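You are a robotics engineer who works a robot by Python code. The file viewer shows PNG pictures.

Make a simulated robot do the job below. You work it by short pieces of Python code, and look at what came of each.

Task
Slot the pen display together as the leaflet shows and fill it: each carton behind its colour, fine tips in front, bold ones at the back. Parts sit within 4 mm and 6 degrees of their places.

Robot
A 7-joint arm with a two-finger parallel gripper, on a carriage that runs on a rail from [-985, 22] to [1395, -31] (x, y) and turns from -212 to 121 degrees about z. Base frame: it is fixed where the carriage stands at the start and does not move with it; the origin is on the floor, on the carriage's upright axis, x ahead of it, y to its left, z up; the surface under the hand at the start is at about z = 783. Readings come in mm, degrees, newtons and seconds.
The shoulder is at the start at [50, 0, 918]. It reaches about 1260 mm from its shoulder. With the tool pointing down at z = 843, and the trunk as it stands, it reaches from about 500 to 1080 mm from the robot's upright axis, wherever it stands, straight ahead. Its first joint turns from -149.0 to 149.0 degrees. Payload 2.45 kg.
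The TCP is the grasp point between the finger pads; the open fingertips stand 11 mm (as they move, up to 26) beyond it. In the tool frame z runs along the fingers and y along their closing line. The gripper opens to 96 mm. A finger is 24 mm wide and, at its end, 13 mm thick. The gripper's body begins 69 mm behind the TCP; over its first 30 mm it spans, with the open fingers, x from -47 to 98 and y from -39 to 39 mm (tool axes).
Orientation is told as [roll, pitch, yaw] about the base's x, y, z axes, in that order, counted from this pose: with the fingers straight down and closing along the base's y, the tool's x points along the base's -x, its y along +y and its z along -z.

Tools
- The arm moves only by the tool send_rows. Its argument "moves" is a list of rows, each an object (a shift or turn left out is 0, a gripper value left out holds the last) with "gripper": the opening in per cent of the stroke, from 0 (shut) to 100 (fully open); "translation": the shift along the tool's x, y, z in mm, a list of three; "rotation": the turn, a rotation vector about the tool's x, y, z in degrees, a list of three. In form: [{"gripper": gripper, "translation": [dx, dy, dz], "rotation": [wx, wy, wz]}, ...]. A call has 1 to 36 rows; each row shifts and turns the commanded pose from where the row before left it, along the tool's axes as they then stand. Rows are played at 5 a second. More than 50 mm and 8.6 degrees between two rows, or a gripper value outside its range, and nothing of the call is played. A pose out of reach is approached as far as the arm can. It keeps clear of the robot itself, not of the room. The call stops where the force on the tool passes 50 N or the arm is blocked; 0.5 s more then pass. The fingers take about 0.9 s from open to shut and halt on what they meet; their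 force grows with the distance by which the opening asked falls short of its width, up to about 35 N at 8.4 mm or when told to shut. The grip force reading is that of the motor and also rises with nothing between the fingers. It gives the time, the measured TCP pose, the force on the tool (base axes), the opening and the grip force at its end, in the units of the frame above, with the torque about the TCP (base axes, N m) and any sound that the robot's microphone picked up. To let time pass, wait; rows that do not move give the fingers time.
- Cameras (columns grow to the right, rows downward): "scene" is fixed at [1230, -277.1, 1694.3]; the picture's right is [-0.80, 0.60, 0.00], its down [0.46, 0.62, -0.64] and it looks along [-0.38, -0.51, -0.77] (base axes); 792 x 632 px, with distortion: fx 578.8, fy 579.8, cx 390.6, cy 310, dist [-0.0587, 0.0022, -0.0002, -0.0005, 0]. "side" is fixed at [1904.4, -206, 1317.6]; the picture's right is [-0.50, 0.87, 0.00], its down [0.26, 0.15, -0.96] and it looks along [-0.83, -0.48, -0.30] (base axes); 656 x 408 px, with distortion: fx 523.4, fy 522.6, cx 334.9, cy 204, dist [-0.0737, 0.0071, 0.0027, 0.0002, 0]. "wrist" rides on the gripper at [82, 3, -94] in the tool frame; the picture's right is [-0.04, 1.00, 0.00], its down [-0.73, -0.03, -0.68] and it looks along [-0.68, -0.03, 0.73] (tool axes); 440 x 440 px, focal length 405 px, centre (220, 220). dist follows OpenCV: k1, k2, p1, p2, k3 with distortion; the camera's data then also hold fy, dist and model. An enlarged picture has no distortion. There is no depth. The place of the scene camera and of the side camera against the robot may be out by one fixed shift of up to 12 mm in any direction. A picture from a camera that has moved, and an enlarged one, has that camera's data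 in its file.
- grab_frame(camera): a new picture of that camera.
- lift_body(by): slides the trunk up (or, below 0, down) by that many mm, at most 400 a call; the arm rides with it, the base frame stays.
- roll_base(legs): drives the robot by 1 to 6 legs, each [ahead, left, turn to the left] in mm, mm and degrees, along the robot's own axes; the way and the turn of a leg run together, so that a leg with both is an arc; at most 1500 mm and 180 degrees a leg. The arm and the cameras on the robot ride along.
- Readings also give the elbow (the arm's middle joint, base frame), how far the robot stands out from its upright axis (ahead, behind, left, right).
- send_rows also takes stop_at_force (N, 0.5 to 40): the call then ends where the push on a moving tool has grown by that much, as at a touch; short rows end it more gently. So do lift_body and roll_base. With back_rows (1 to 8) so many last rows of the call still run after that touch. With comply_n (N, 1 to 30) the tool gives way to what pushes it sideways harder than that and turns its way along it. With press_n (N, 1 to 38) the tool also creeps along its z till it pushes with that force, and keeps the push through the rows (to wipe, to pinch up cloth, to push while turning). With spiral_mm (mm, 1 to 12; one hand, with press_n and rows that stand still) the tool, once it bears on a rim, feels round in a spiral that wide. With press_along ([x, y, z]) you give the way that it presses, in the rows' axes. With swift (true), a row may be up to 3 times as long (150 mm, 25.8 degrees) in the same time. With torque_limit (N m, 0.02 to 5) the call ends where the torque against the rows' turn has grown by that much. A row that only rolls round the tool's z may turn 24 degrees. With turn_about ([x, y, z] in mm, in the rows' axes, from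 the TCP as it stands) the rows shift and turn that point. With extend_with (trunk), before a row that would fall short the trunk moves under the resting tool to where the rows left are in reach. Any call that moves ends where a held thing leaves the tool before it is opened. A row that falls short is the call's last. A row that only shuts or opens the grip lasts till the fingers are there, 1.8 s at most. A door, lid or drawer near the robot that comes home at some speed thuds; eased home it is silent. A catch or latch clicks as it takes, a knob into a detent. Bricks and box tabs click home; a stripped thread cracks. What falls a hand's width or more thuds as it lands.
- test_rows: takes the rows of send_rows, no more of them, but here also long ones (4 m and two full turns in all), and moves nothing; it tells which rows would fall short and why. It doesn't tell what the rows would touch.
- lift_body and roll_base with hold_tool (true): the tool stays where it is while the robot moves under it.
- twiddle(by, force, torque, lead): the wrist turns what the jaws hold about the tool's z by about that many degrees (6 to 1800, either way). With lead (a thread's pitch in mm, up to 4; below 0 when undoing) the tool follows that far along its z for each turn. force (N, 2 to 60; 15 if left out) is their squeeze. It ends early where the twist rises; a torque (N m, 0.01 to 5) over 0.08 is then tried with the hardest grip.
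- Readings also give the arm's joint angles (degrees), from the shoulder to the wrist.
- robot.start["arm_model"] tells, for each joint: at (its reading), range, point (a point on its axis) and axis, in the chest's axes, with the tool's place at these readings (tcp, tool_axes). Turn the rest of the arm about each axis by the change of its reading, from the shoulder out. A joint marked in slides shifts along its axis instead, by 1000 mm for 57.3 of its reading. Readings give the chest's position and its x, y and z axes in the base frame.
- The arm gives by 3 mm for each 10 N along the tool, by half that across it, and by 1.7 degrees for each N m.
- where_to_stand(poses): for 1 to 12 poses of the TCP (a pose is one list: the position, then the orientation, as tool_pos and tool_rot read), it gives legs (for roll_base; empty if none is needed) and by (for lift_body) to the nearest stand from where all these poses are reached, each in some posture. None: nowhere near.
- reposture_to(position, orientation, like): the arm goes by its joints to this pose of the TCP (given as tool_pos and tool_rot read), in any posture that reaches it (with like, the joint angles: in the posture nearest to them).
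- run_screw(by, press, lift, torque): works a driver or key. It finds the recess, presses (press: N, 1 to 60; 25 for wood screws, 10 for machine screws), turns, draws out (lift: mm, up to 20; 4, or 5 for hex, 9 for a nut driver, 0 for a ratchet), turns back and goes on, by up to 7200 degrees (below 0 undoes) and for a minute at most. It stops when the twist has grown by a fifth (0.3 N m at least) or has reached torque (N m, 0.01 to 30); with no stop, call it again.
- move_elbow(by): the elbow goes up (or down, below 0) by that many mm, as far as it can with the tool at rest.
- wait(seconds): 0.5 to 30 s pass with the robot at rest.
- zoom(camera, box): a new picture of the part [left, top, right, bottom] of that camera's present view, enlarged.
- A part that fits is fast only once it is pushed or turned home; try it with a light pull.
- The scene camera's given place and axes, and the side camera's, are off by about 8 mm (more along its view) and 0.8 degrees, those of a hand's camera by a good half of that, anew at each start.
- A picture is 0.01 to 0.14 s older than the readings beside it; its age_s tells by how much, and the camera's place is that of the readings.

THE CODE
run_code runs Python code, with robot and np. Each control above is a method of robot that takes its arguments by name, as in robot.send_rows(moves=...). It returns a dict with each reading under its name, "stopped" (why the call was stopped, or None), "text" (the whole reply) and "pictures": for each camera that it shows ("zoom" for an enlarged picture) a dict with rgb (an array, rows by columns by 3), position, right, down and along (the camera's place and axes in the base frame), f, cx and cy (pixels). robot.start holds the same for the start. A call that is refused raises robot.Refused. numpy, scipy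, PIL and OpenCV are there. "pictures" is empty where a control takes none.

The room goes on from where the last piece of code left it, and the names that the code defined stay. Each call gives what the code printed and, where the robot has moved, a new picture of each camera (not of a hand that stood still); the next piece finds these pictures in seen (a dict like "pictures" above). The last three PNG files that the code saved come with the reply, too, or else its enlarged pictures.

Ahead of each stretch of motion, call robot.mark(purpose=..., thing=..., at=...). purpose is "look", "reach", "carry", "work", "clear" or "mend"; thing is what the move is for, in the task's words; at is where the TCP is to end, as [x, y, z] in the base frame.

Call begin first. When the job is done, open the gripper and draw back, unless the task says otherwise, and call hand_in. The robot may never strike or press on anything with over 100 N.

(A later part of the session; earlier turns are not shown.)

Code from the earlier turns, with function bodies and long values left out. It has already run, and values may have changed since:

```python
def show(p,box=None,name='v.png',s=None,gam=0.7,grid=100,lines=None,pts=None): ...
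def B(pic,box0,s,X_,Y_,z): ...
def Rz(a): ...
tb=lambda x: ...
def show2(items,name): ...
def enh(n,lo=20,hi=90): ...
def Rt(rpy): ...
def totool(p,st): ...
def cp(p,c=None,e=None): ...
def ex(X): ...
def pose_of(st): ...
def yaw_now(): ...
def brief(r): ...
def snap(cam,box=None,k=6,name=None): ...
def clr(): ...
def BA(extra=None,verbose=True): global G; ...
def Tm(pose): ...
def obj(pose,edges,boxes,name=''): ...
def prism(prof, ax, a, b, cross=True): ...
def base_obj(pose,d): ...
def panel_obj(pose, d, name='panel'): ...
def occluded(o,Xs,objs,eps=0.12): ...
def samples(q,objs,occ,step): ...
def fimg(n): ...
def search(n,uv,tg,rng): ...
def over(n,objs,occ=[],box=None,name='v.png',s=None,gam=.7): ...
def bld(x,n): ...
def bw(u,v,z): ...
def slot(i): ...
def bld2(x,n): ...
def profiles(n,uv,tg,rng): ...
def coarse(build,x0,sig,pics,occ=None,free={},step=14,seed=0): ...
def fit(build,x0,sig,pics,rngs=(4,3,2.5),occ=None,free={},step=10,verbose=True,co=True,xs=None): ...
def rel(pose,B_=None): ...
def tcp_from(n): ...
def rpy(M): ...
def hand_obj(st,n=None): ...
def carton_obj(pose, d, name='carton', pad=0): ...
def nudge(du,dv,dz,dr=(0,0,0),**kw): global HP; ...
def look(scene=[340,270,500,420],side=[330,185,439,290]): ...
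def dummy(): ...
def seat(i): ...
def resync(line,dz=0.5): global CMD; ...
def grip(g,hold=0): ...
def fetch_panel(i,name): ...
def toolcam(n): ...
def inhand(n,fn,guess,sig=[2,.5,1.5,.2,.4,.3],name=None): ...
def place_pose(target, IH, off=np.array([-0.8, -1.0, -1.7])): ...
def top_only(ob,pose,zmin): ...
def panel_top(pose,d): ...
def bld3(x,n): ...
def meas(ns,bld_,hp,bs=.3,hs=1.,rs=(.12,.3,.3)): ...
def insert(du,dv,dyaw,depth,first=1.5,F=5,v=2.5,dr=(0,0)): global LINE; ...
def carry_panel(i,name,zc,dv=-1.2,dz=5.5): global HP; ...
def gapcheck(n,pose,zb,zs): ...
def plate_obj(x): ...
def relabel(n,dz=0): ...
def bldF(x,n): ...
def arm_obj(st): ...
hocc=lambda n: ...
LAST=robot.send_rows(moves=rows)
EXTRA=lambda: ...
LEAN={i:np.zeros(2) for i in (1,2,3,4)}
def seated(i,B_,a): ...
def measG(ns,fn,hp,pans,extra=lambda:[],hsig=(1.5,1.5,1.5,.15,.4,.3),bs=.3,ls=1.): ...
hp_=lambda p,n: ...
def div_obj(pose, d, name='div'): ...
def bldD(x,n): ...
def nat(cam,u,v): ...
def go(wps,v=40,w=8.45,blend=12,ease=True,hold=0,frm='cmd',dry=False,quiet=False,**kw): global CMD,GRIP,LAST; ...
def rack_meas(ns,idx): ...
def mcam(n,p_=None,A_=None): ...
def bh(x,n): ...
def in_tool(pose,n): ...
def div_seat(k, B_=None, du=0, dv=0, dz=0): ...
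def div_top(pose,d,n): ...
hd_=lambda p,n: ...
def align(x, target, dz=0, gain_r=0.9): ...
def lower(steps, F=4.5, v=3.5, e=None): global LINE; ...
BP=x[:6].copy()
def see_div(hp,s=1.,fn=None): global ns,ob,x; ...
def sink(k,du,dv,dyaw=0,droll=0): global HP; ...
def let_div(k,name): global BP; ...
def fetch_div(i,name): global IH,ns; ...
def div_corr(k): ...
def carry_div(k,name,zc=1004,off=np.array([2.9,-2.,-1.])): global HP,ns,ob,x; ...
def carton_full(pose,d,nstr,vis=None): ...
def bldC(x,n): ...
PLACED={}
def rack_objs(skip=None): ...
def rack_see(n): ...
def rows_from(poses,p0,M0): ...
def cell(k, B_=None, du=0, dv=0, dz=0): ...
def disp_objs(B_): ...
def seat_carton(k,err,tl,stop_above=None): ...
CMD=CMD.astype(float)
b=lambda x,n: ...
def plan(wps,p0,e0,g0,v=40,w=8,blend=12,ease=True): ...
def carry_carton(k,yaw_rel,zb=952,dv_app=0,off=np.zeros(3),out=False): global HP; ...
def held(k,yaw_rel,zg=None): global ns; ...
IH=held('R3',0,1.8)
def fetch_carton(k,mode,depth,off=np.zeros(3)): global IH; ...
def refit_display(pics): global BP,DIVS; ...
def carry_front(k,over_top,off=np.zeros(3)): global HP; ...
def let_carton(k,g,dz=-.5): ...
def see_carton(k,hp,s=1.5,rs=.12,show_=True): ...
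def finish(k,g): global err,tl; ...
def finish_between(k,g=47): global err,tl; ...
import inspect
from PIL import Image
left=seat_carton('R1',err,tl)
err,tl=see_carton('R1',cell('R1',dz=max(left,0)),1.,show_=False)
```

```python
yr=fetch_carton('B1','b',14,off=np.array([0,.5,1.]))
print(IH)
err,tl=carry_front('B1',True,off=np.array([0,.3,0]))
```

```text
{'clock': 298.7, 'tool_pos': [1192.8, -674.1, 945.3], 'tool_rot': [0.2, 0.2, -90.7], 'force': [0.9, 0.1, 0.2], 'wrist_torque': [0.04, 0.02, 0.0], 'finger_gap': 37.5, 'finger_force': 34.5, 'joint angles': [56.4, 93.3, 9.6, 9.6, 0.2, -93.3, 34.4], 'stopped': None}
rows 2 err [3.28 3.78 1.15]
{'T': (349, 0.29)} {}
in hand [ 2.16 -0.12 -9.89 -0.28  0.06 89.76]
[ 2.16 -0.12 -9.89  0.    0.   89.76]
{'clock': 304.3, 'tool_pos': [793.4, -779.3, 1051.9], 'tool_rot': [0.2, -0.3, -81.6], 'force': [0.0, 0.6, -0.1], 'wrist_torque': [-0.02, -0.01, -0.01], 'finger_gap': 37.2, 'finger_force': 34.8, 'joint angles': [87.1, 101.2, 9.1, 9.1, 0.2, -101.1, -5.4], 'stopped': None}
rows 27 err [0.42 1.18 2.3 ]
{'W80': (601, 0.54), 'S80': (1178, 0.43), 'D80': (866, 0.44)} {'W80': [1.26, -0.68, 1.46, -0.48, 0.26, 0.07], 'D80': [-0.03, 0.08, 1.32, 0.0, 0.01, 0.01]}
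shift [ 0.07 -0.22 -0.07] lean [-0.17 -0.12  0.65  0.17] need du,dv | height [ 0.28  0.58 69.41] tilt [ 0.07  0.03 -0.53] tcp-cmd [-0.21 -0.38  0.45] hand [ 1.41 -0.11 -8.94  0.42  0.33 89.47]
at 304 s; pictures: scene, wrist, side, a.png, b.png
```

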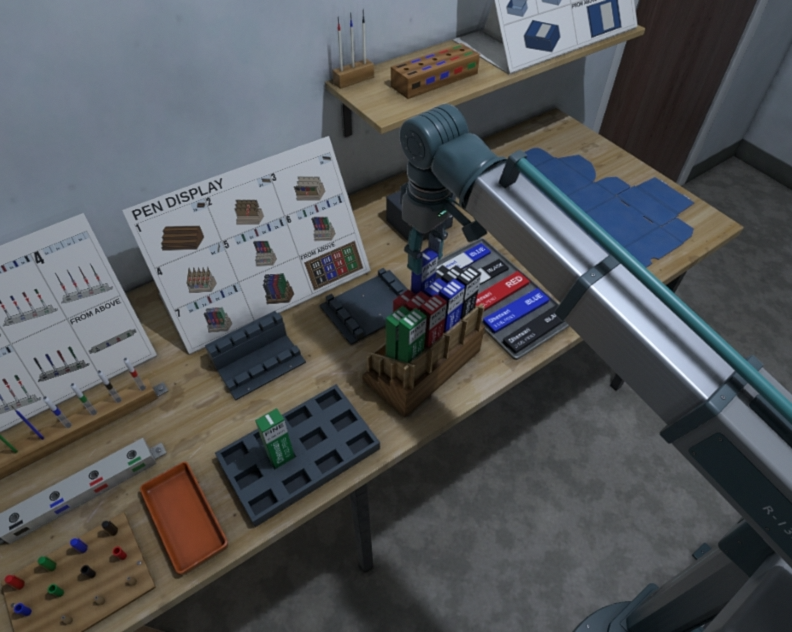

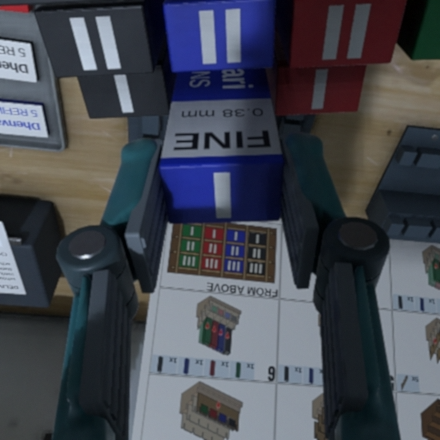

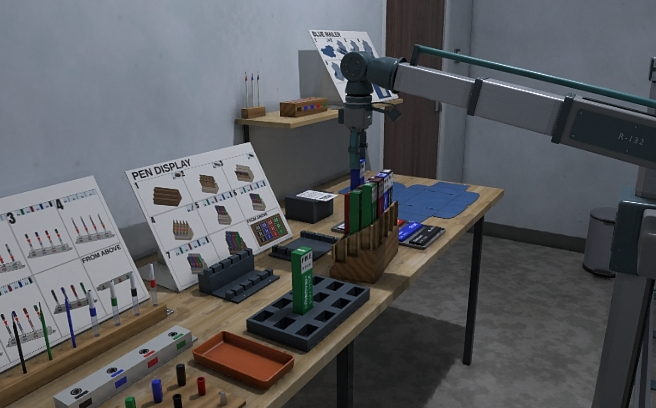

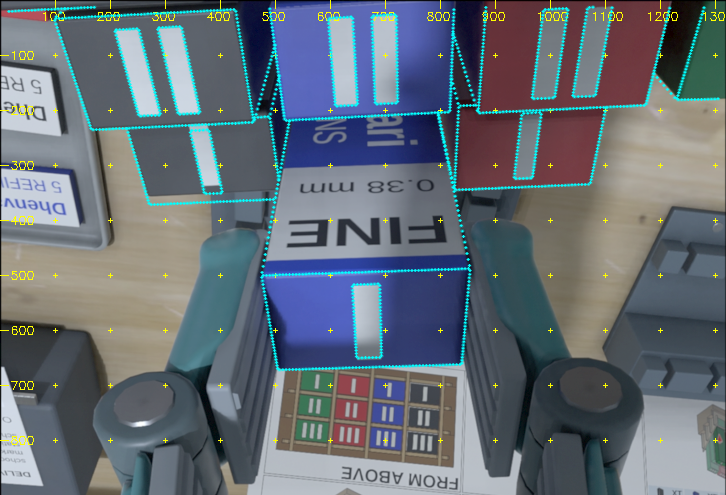

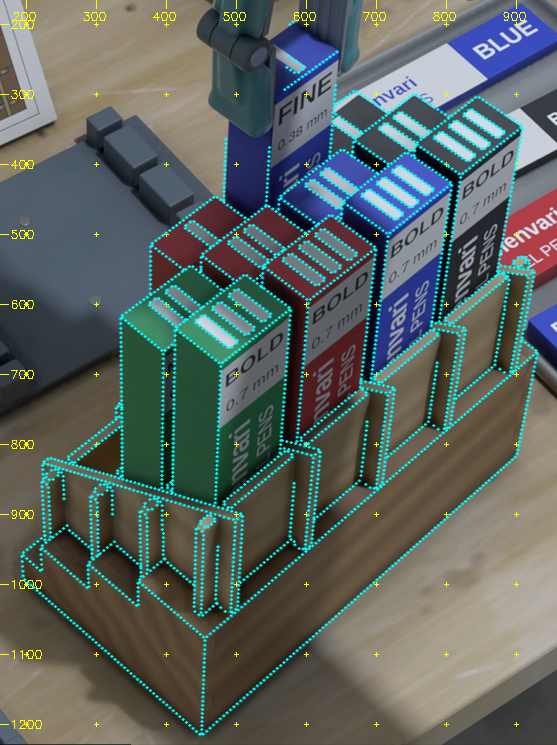

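```python
finish_between('B1')
print(err,tl)
dummy()
```

```text
{'clock': 307.1, 'tool_pos': [793.7, -777.1, 996.7], 'tool_rot': [0.1, -0.2, -81.0], 'force': [1.1, -0.2, 1.7], 'wrist_torque': [-0.03, 0.06, -0.02], 'finger_gap': 37.2, 'finger_force': 34.9, 'joint angles': [87.1, 97.2, 8.8, 8.8, 0.1, -97.0, -5.9], 'stopped': None}
rows 12 err [0.54 2.68 2.75]
went down 55.2
left 14.2
{'clock': 307.9, 'tool_pos': [793.9, -777.3, 994.9], 'tool_rot': [0.0, -0.1, -81.0], 'force': [-0.2, -0.2, 0.9], 'wrist_torque': [0.0, 0.04, -0.01], 'finger_gap': 45.2, 'finger_force': 0.1, 'joint angles': [87.1, 97.1, 8.8, 8.8, 0.0, -97.0, -5.8], 'stopped': None}
rows 2 err [0.74 2.48 0.95]
{'W81': (792, 0.62), 'S81': (1088, 0.46), 'D81': (838, 0.43)} {'W81': [-0.03, -0.51, 2.29, -0.35, 0.1, 0.11], 'D81': [-0.08, 0.08, 1.36, 0.0, 0.01, 0.02]}
shift [ 0.08 -0.22 -0.06] lean [-0.16 -0.11  0.66  0.18] need du,dv | height [-0.88 -1.39  0.25] tilt [ 0.01 -0.01  0.81] tcp-cmd [ 0.21  0.36 -0.11] hand [  0.58   0.13 -21.89   0.27   0.13  90.42]
relabel [ 0.21  0.36 -0.11]
[-0.88 -1.39  0.25] [ 0.01 -0.01  0.81]
at 308 s; pictures: scene, wrist, side, _d.png
```

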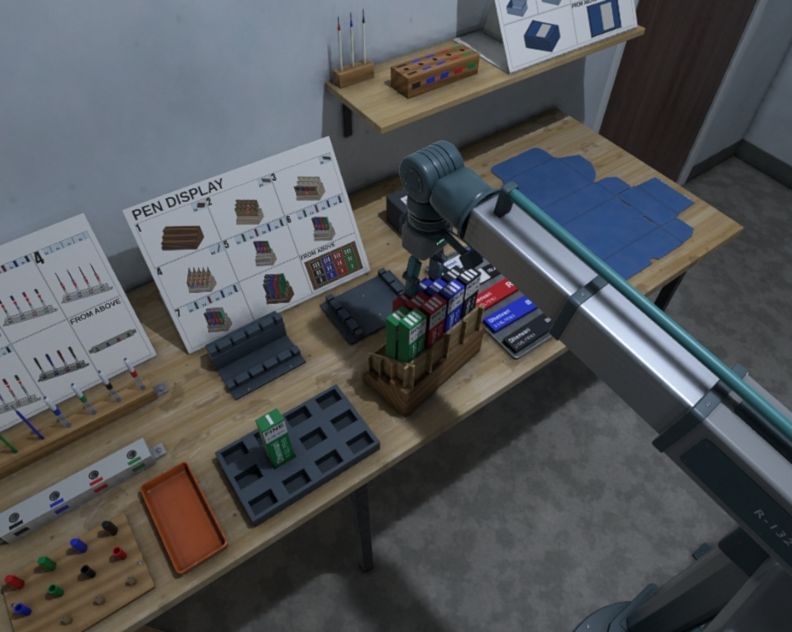

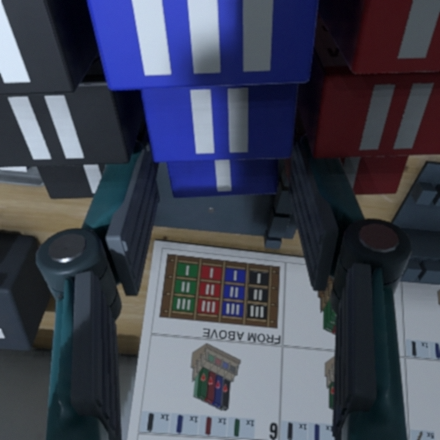

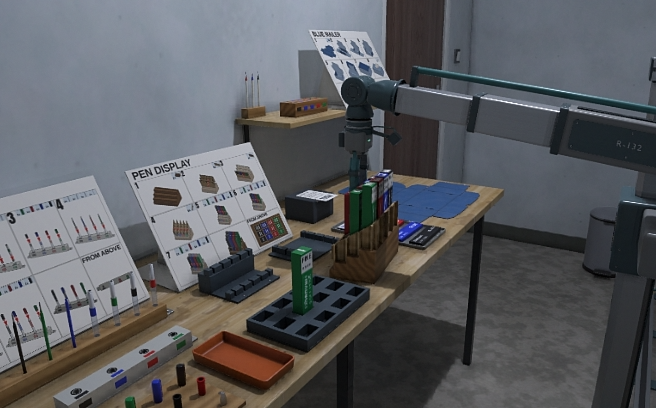

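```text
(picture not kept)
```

```python
yr=fetch_carton('G1','b',14,off=np.array([0,.5,1.]))
print(IH)
err,tl=carry_front('G1',False,off=np.array([0,.3,0]))
```

```text
{'clock': 312.3, 'tool_pos': [1130.2, -727.1, 945.9], 'tool_rot': [-0.1, 0.1, -91.1], 'force': [0.0, 0.2, -0.5], 'wrist_torque': [-0.01, 0.02, -0.01], 'finger_gap': 37.1, 'finger_force': 33.8, 'joint angles': [62.1, 93.3, 9.9, 9.9, 0.0, -93.4, 29.3], 'stopped': None}
rows 2 err [3.1  0.87 1.75]
{'T': (346, 0.33)} {}
in hand [  1.26  -0.05 -11.23  -0.24   0.48  90.11]
[  1.26  -0.05 -11.23   0.     0.    90.11]
{'clock': 316.8, 'tool_pos': [880.4, -768.7, 1052.0], 'tool_rot': [0.3, -0.1, -81.7], 'force': [-0.2, 0.1, -0.7], 'wrist_torque': [0.02, 0.01, 0.01], 'finger_gap': 37.1, 'finger_force': 34.1, 'joint angles': [80.5, 101.4, 9.1, 9.1, 0.3, -101.3, 1.2], 'stopped': None}
rows 21 err [ 0.27 -0.36  1.07]
{'W83': (465, 0.4), 'S83': (978, 0.44), 'D83': (883, 0.44)} {'W83': [-0.32, -1.54, 2.77, -0.75, 0.34, 0.31], 'D83': [0.1, 0.09, 1.44, 0.0, 0.0, 0.0]}
shift [ 0.06 -0.2  -0.04] lean [-0.14 -0.1   0.68  0.19] need du,dv | height [ 1.3   0.46 69.86] tilt [-0.08  0.14 -0.3 ] tcp-cmd [-0.95 -0.39  0.44] hand [ 0.13 -0.08 -9.81  0.48  0.72 89.76]
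at 317 s; pictures: scene, wrist, side, a.png, b.png
```

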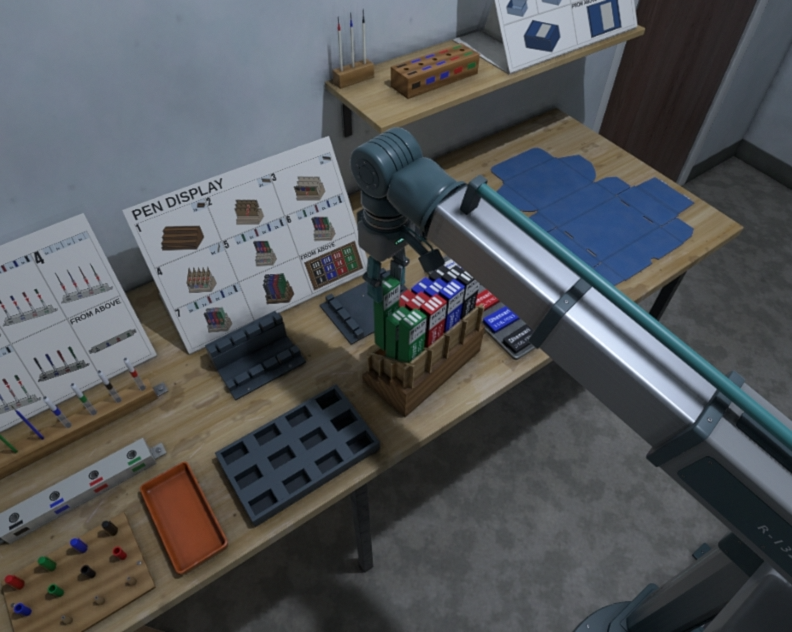

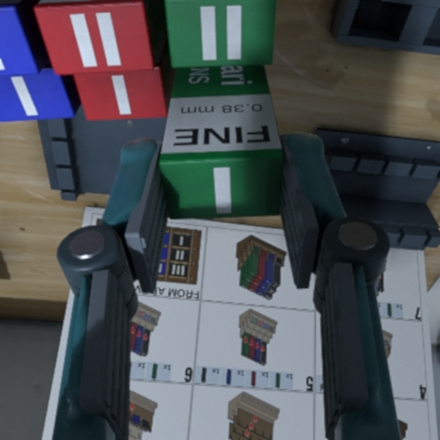

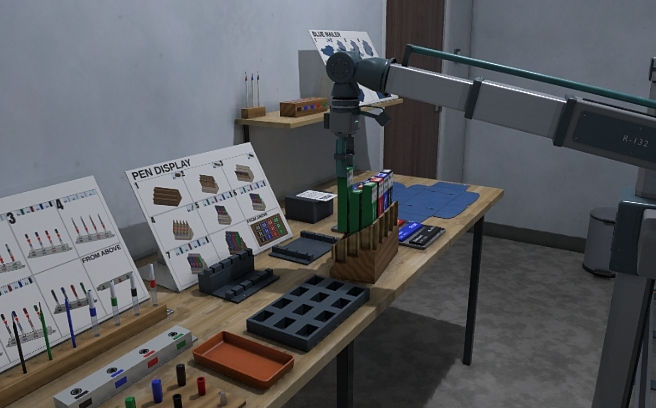

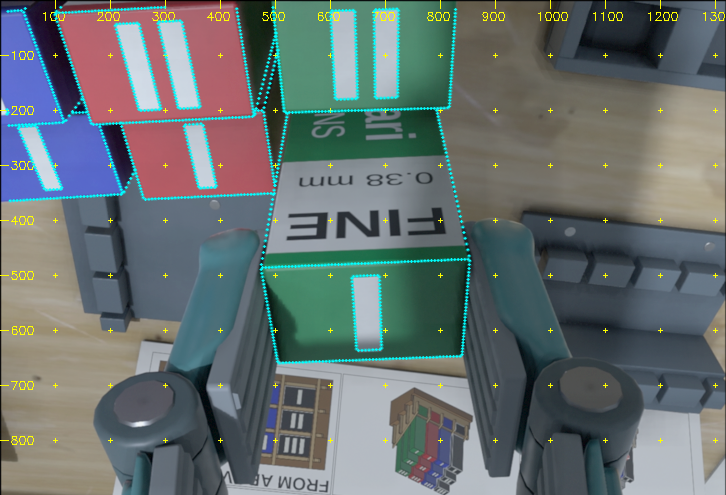

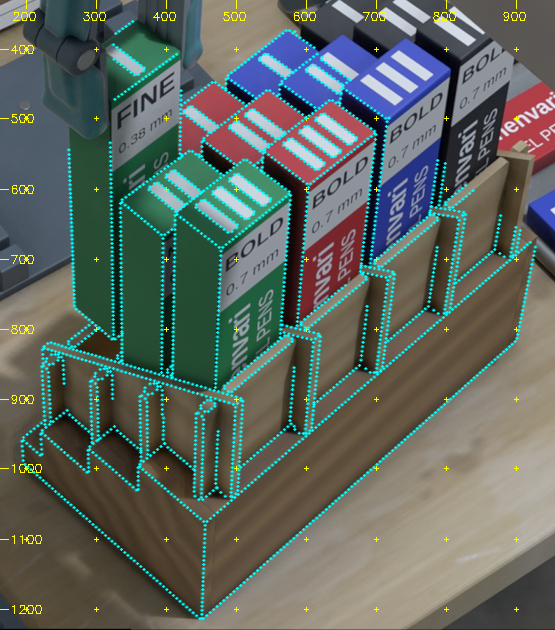

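```python
err[0]-=0.5; err[1]-=0.3
finish_between('G1')
print(err,tl)
dummy()
```

```text
{'clock': 319.7, 'tool_pos': [882.4, -766.1, 996.1], 'tool_rot': [0.3, -0.1, -81.7], 'force': [-0.1, -0.4, -1.1], 'wrist_torque': [-0.05, 0.04, 0.0], 'finger_gap': 37.1, 'finger_force': 33.6, 'joint angles': [80.4, 97.2, 8.8, 8.8, 0.3, -97.1, 1.3], 'stopped': None}
rows 12 err [1.52 1.9  2.14]
went down 55.9
left 14.0
{'clock': 320.6, 'tool_pos': [880.9, -766.3, 995.0], 'tool_rot': [0.2, -0.1, -81.7], 'force': [-0.1, 1.1, 1.2], 'wrist_torque': [0.02, 0.03, 0.0], 'finger_gap': 45.2, 'finger_force': 0.0, 'joint angles': [80.4, 97.2, 8.8, 8.8, 0.2, -97.0, 1.3], 'stopped': None}
rows 2 err [0.02 1.7  1.04]
{'W84': (572, 0.49), 'S84': (724, 0.46), 'D84': (838, 0.42)} {'W84': [-0.58, -0.41, 1.66, -0.38, 0.09, 0.09], 'D84': [-0.01, 0.12, 1.2, 0.0, 0.0, 0.0]}
shift [-0.11 -0.27 -0.04] lean [-0.15 -0.1   0.67  0.19] need du,dv | height [-0.94 -0.3   0.01] tilt [-0.05  0.   -0.02] tcp-cmd [ 0.09 -0.83  0.16] hand [ -0.84  -0.16 -22.4    0.13   0.3   90.12]
relabel [ 0.09 -0.83  0.16]
[-0.94 -0.3   0.01] [-0.05  0.   -0.02]
at 321 s; pictures: scene, wrist, side, _d.png
```

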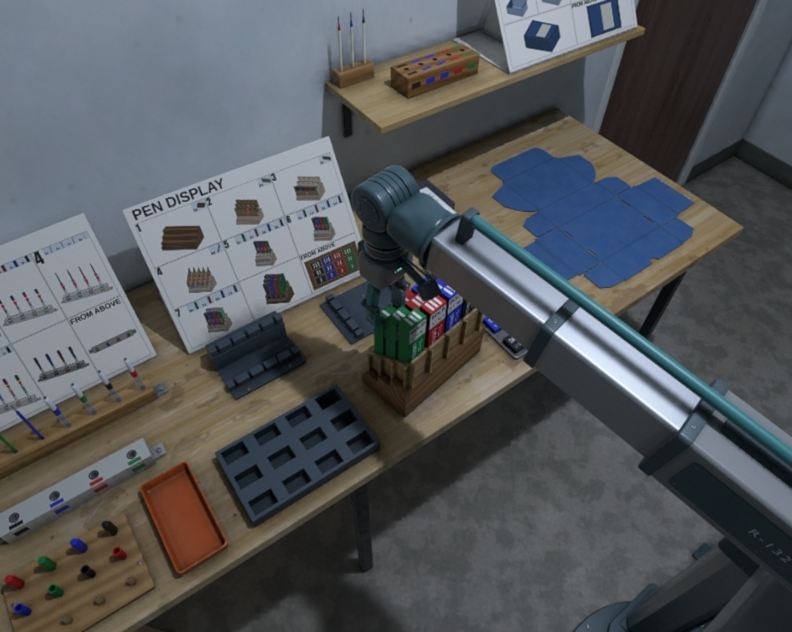

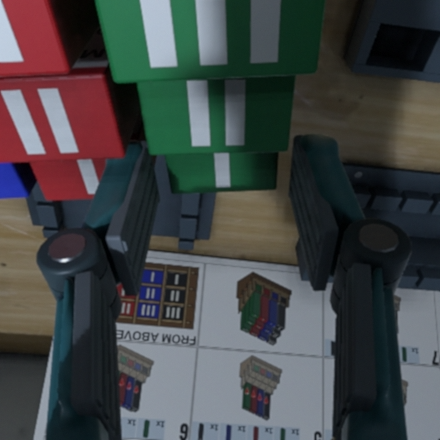

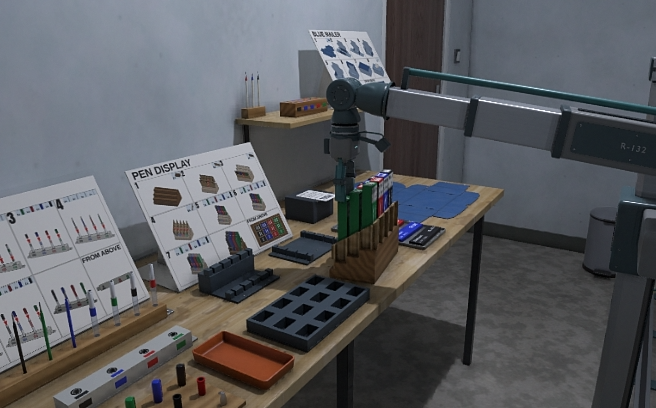

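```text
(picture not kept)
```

```python
E=np.array([805.,-690,1150])
robot.mark(purpose='clear',thing='pen display',at=E.tolist())
c=CMD[:3].copy()
r=go([(np.r_[c[:2],1062],None,None,26),(E,CMD[5],100)],v=36,blend=14,hold=1)
snap('scene',[350,255,500,420],6,'SD'); snap('side',[320,160,429,290],6,'DD')
a=robot.zoom(camera='scene',box=[350,255,500,420])['pictures']['zoom']['rgb']; Image.fromarray(a).save('a.png')
b=robot.zoom(camera='side',box=[320,160,429,290])['pictures']['zoom']['rgb']; Image.fromarray(b).save('b.png')
w=robot.zoom(camera='wrist',box=[0,0,440,300])['pictures']['zoom']['rgb']; Image.fromarray(w).save('c.png')
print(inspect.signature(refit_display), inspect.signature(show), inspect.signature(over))
```

```text
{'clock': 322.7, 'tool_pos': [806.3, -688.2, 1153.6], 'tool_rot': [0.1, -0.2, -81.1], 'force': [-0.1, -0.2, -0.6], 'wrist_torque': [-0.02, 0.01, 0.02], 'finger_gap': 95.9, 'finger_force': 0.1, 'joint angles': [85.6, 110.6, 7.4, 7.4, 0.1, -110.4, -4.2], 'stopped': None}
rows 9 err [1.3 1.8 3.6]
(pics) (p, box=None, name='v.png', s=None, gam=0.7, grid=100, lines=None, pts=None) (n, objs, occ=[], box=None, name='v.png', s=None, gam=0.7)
at 323 s; pictures: scene, wrist, side, a.png, b.png, c.png
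```

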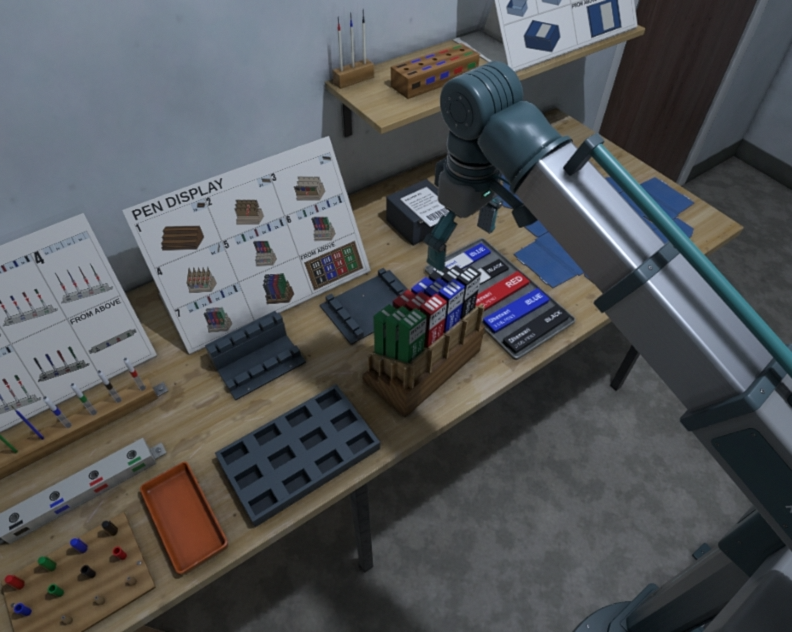

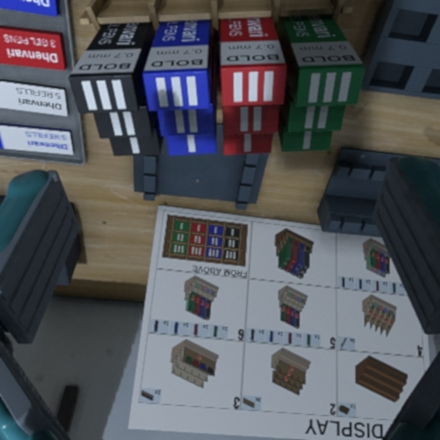

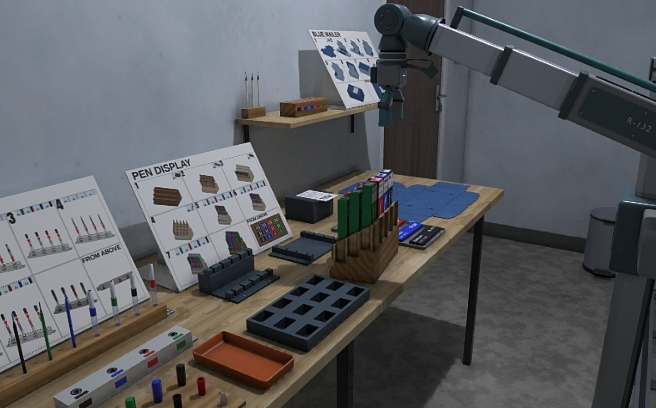

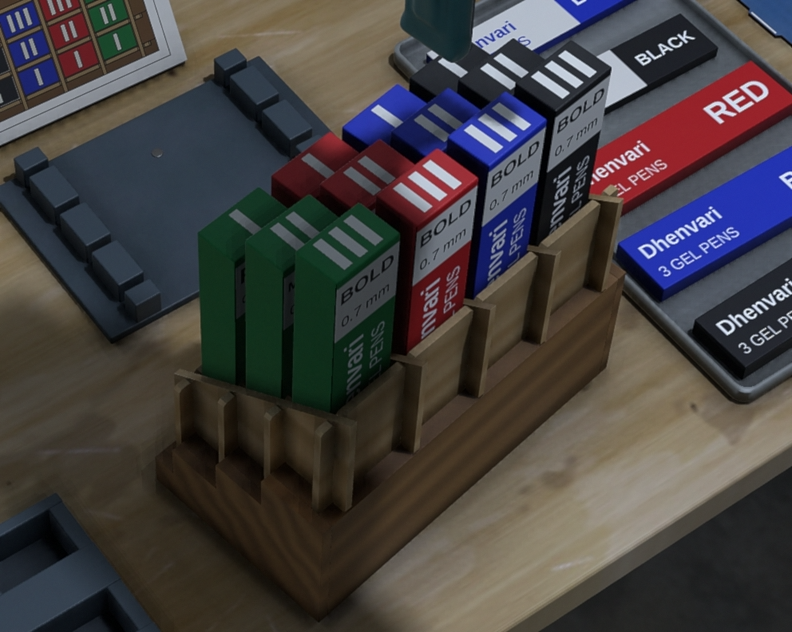

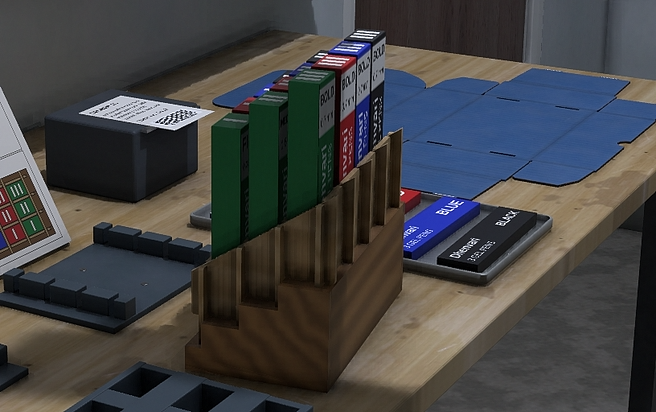

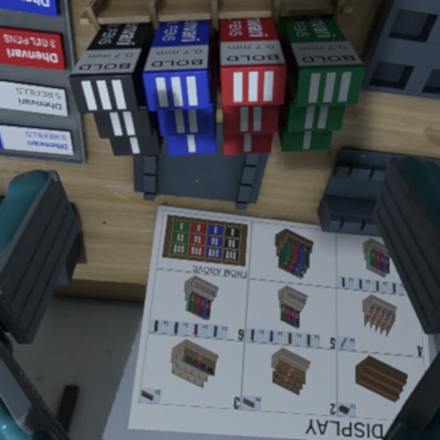

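```python
a=robot.zoom(camera='scene',box=[245,195,375,310])['pictures']['zoom']['rgb']; Image.fromarray(a).save('a.png')
w=robot.zoom(camera='wrist',box=[150,200,330,340])['pictures']['zoom']['rgb']; Image.fromarray(w).rotate(180).resize((880,880),Image.LANCZOS).save('b.png')
try:
    print(refit_display(['SD','DD']))
except Exception as e: print('refit',repr(e))
for k,p in PLACED.items():
    c=cell(k); d=Rz(BP[5]).T@(p[:3]-c[:3]); print(k,d.round(1),round(p[5]-BP[5],1))
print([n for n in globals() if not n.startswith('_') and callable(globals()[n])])
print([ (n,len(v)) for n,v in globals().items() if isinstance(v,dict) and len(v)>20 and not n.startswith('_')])
```

```text
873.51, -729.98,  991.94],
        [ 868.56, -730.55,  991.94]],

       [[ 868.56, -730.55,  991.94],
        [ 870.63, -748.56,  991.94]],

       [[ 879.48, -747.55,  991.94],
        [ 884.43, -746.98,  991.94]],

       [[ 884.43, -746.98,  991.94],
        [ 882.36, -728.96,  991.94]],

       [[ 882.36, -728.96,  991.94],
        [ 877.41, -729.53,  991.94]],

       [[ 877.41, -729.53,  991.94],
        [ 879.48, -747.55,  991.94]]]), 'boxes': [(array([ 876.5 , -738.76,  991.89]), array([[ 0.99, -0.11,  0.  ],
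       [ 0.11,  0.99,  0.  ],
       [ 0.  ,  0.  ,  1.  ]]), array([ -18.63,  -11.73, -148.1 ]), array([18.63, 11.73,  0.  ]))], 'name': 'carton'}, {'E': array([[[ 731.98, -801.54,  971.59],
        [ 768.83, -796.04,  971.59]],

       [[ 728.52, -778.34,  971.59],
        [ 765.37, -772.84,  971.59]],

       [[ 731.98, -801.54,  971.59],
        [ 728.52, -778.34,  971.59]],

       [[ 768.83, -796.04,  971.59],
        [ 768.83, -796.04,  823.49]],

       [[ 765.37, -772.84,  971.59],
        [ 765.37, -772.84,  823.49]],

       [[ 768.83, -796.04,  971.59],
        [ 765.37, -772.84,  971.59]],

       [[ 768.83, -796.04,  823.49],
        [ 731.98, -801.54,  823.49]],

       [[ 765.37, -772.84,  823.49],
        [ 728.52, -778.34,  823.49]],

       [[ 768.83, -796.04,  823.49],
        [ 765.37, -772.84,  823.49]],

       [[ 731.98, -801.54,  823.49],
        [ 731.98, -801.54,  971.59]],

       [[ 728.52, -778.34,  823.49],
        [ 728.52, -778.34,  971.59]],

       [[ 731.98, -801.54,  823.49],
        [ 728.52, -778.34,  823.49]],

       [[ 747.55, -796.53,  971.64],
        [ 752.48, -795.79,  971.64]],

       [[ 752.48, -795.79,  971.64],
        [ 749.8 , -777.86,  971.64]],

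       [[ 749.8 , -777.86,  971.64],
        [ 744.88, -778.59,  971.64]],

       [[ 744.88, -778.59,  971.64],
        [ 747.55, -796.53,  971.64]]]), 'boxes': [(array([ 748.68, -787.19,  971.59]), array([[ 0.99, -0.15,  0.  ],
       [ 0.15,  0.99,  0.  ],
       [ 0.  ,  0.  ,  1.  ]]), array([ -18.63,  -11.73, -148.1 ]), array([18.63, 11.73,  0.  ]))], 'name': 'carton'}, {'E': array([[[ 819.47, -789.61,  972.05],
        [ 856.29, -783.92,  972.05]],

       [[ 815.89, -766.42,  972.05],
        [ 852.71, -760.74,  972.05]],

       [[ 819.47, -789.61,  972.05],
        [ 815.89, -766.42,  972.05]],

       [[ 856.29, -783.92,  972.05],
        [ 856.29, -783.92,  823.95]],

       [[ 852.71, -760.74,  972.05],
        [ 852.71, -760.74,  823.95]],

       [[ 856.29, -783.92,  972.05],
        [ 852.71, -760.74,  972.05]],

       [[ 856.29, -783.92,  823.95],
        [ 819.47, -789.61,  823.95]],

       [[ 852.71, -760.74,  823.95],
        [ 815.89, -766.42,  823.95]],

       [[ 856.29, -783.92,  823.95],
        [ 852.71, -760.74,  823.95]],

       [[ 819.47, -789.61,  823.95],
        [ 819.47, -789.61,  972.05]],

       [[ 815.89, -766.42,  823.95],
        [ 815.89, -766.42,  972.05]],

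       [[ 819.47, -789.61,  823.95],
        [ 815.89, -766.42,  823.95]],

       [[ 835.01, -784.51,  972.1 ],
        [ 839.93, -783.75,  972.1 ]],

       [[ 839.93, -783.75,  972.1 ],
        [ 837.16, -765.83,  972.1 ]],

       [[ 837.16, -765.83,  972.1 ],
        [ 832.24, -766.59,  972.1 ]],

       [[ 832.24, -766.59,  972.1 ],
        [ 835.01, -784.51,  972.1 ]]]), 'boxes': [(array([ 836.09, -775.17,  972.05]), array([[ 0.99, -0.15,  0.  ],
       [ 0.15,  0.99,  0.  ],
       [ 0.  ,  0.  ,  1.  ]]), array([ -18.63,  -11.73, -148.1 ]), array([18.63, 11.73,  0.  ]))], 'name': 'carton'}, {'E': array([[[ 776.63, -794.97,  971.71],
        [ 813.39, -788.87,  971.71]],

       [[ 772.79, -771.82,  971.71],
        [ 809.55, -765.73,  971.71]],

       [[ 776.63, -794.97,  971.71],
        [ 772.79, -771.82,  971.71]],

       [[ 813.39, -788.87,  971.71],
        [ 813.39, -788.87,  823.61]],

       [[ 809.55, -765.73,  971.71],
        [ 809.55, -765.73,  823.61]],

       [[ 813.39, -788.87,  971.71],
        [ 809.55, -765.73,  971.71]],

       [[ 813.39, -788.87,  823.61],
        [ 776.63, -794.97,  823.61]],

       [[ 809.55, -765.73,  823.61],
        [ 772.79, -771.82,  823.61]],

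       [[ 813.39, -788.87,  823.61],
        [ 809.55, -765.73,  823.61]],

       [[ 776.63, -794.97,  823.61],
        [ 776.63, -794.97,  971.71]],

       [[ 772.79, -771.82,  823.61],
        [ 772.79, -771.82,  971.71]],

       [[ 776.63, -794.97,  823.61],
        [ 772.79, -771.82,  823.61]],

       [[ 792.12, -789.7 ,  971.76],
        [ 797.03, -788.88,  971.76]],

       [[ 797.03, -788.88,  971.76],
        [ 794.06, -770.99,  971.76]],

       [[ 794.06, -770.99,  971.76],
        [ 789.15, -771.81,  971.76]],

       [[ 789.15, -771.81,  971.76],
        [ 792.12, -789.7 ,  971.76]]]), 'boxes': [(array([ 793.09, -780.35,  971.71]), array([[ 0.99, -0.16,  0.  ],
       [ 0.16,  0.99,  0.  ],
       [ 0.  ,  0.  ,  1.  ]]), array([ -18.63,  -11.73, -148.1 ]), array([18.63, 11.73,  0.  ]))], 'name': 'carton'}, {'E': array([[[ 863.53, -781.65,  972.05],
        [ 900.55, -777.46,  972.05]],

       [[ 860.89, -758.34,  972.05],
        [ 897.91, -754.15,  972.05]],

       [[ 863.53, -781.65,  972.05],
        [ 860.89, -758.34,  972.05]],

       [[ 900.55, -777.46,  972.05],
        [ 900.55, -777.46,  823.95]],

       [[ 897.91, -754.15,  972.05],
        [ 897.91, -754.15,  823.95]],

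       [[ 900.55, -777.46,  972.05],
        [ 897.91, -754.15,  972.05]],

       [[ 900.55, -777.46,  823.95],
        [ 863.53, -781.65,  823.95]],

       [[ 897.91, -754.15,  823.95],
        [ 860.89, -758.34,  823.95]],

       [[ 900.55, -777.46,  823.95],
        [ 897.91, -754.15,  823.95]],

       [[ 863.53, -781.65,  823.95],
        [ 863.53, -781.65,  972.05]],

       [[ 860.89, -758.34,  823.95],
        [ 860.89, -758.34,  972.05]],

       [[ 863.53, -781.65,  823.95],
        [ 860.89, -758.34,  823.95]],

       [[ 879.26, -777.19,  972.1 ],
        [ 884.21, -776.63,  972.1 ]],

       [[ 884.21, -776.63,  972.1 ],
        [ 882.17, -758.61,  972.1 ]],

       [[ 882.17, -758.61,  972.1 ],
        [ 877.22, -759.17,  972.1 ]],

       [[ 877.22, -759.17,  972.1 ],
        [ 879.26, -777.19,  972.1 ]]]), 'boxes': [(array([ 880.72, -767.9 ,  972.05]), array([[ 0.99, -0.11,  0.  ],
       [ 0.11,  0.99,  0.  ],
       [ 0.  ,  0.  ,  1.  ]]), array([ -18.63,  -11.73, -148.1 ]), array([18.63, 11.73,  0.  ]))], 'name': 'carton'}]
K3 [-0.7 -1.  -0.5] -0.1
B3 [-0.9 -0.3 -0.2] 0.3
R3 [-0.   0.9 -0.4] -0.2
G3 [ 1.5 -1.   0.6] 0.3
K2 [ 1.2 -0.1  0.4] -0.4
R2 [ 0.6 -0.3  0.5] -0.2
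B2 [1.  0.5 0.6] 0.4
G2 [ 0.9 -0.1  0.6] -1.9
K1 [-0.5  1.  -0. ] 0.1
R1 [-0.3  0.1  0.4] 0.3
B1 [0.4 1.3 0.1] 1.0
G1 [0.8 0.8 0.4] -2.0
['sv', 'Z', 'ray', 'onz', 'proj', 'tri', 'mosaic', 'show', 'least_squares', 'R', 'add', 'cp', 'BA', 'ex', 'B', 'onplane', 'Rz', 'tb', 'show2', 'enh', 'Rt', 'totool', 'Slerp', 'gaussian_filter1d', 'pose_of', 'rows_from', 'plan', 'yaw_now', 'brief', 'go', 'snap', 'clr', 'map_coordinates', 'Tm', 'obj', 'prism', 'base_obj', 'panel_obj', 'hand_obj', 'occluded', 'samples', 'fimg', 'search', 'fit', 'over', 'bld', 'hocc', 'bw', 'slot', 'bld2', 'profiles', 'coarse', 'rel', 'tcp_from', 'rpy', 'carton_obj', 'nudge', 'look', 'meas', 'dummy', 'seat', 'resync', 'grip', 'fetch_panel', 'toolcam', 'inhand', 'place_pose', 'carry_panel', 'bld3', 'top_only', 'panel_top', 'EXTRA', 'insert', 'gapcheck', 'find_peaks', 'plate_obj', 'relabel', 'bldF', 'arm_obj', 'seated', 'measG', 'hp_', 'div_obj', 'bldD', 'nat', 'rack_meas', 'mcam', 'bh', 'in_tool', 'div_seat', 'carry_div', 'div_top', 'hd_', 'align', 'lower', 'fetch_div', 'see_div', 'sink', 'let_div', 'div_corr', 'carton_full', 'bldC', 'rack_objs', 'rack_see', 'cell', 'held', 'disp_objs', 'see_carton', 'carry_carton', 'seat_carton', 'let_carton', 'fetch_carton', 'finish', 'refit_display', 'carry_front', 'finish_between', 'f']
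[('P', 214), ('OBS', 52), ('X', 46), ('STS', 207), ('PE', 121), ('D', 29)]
at 323 s; pictures: a.png, b.png
```

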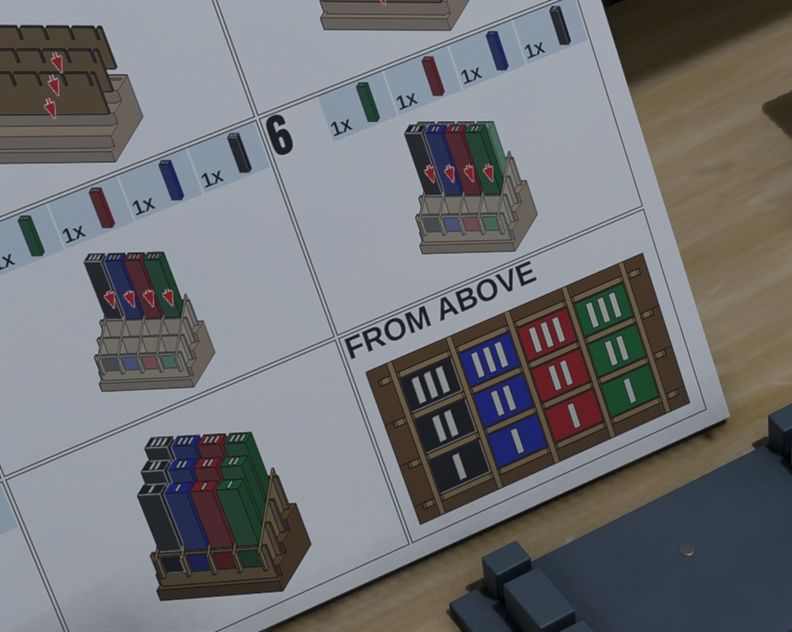

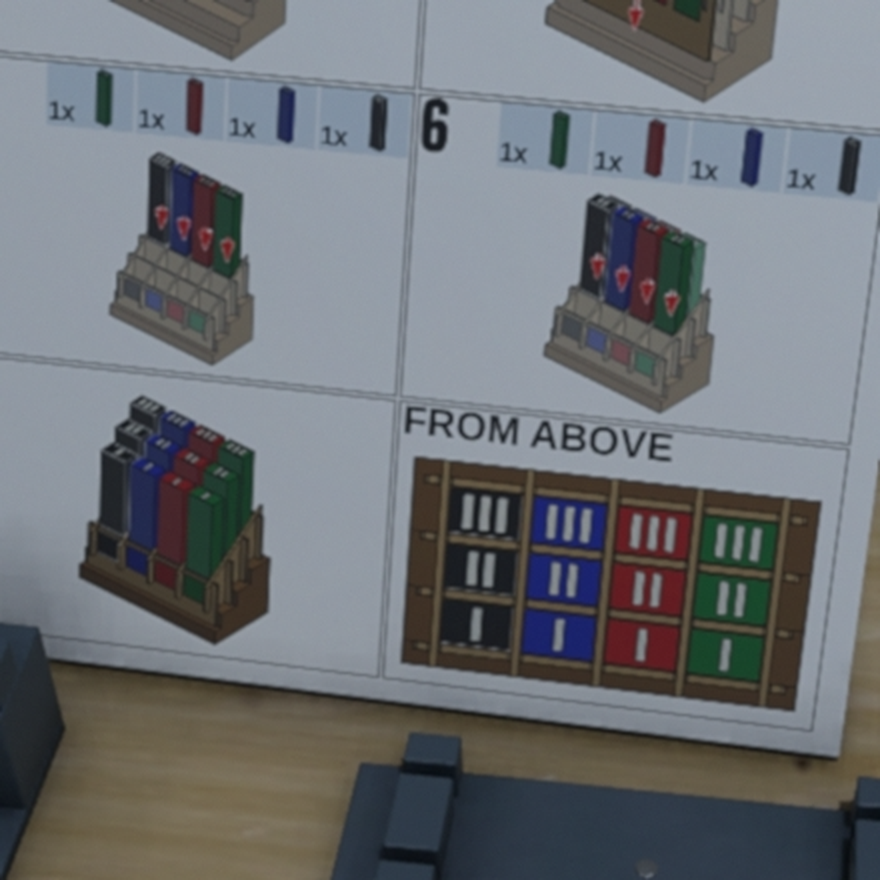

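```python
objs=refit_display(['SD','DD'])
print(BP.round(2), LEAN)
over('SD',objs,name='a.png'); over('DD',objs,name='b.png')
```

```text
{'SD': (1392, 0.32), 'DD': (998, 0.38)} {'DD': [-0.12, 0.23, 1.08, 0.0, 0.01, 0.02]}
base [ 801.91 -692.99  784.28    0.      0.      8.43] panels [-0.28 -0.07 -0.22  0.06 -0.14  0.51 -0.16  0.13]
div 0 [-0.06 -0.15 -0.13  0.02]
div -2 [-0.06  0.02 -0.31  0.07]
div -1 [ 0.03 -0.18 -0.18 -0.03]
div 1 [-0.03 -0.14 -0.06  0.01]
div 2 [-0.04 -0.26  0.02 -0.26]
K3 [-0.72 -0.96 -0.44 -0.08]
B3 [-0.56 -0.1   0.3   0.28]
R3 [ 0.56  1.29  0.51 -0.16]
G3 [ 1.44 -0.96  0.59  0.32]
K2 [ 1.14 -0.18  0.37 -0.38]
R2 [ 0.57 -0.34  0.49 -0.16]
B2 [0.87 0.45 0.49 0.39]
G2 [ 0.91 -0.14  0.55 -1.83]
K1 [-0.51  1.04 -0.06  0.05]
R1 [-0.39  0.1   0.39  0.34]
B1 [0.34 1.25 0.06 0.99]
G1 [ 0.86  0.77  0.42 -1.97]
[ 801.91 -692.99  784.28    0.      0.      8.43] {1: array([-0.28, -0.07]), 2: array([-0.22,  0.06]), 3: array([-0.14,  0.51]), 4: array([-0.16,  0.13])}
at 323 s; pictures: a.png, b.png
```

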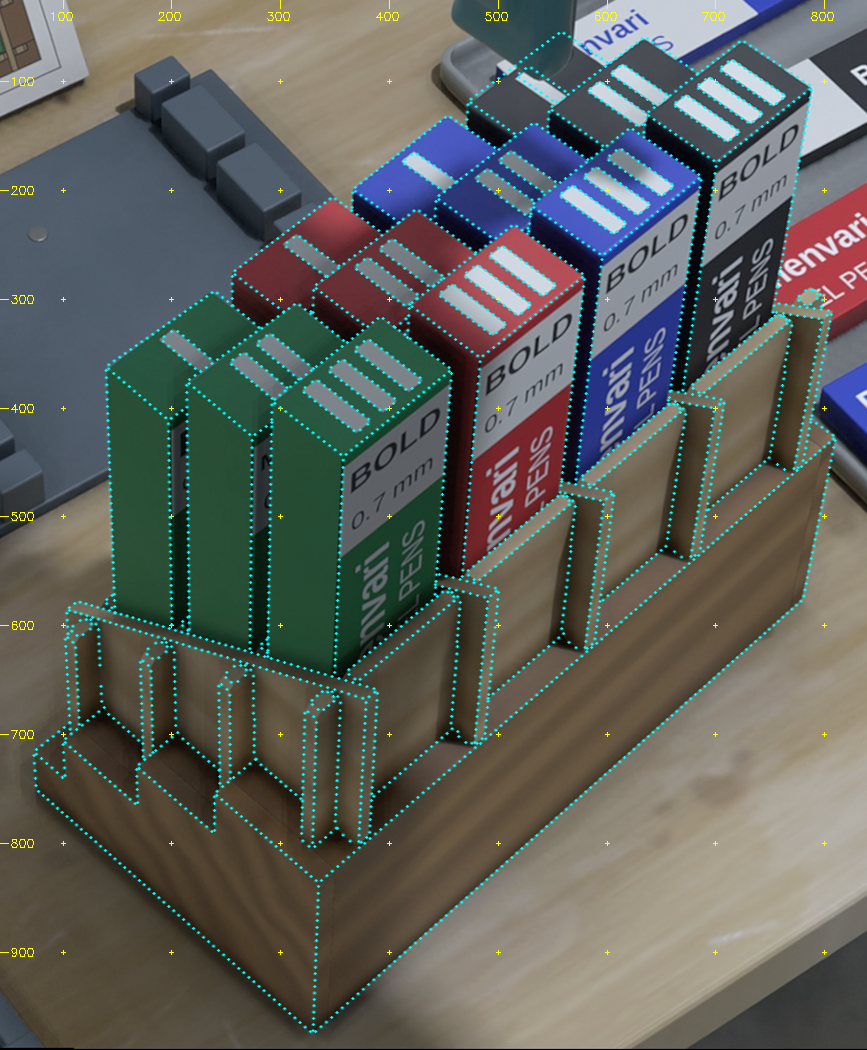

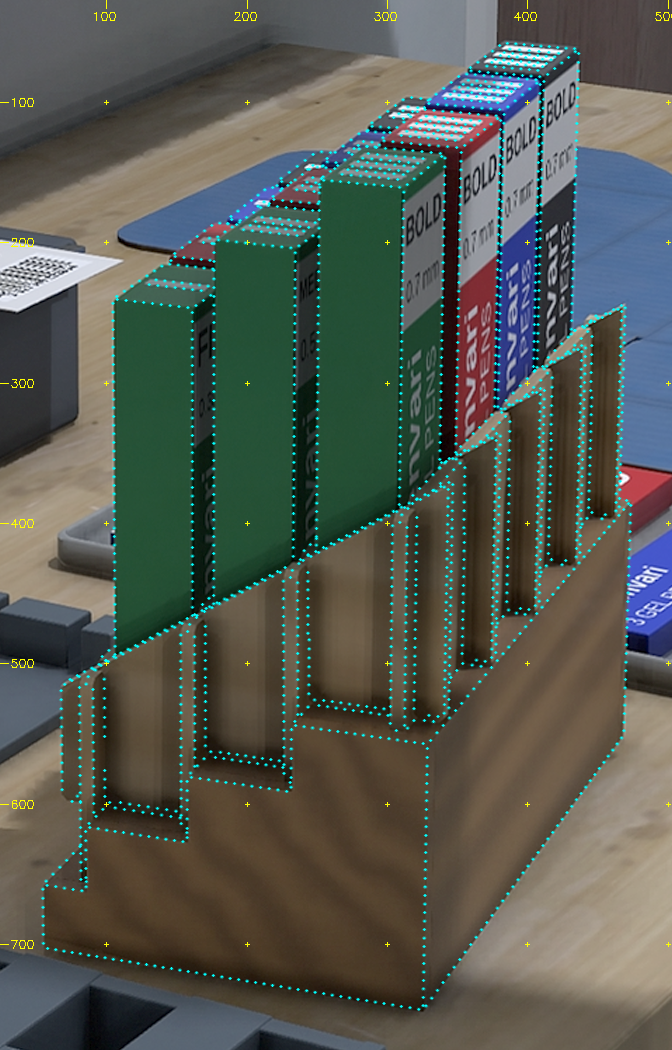

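Request:
hand_in()

```text
Handed in.
```

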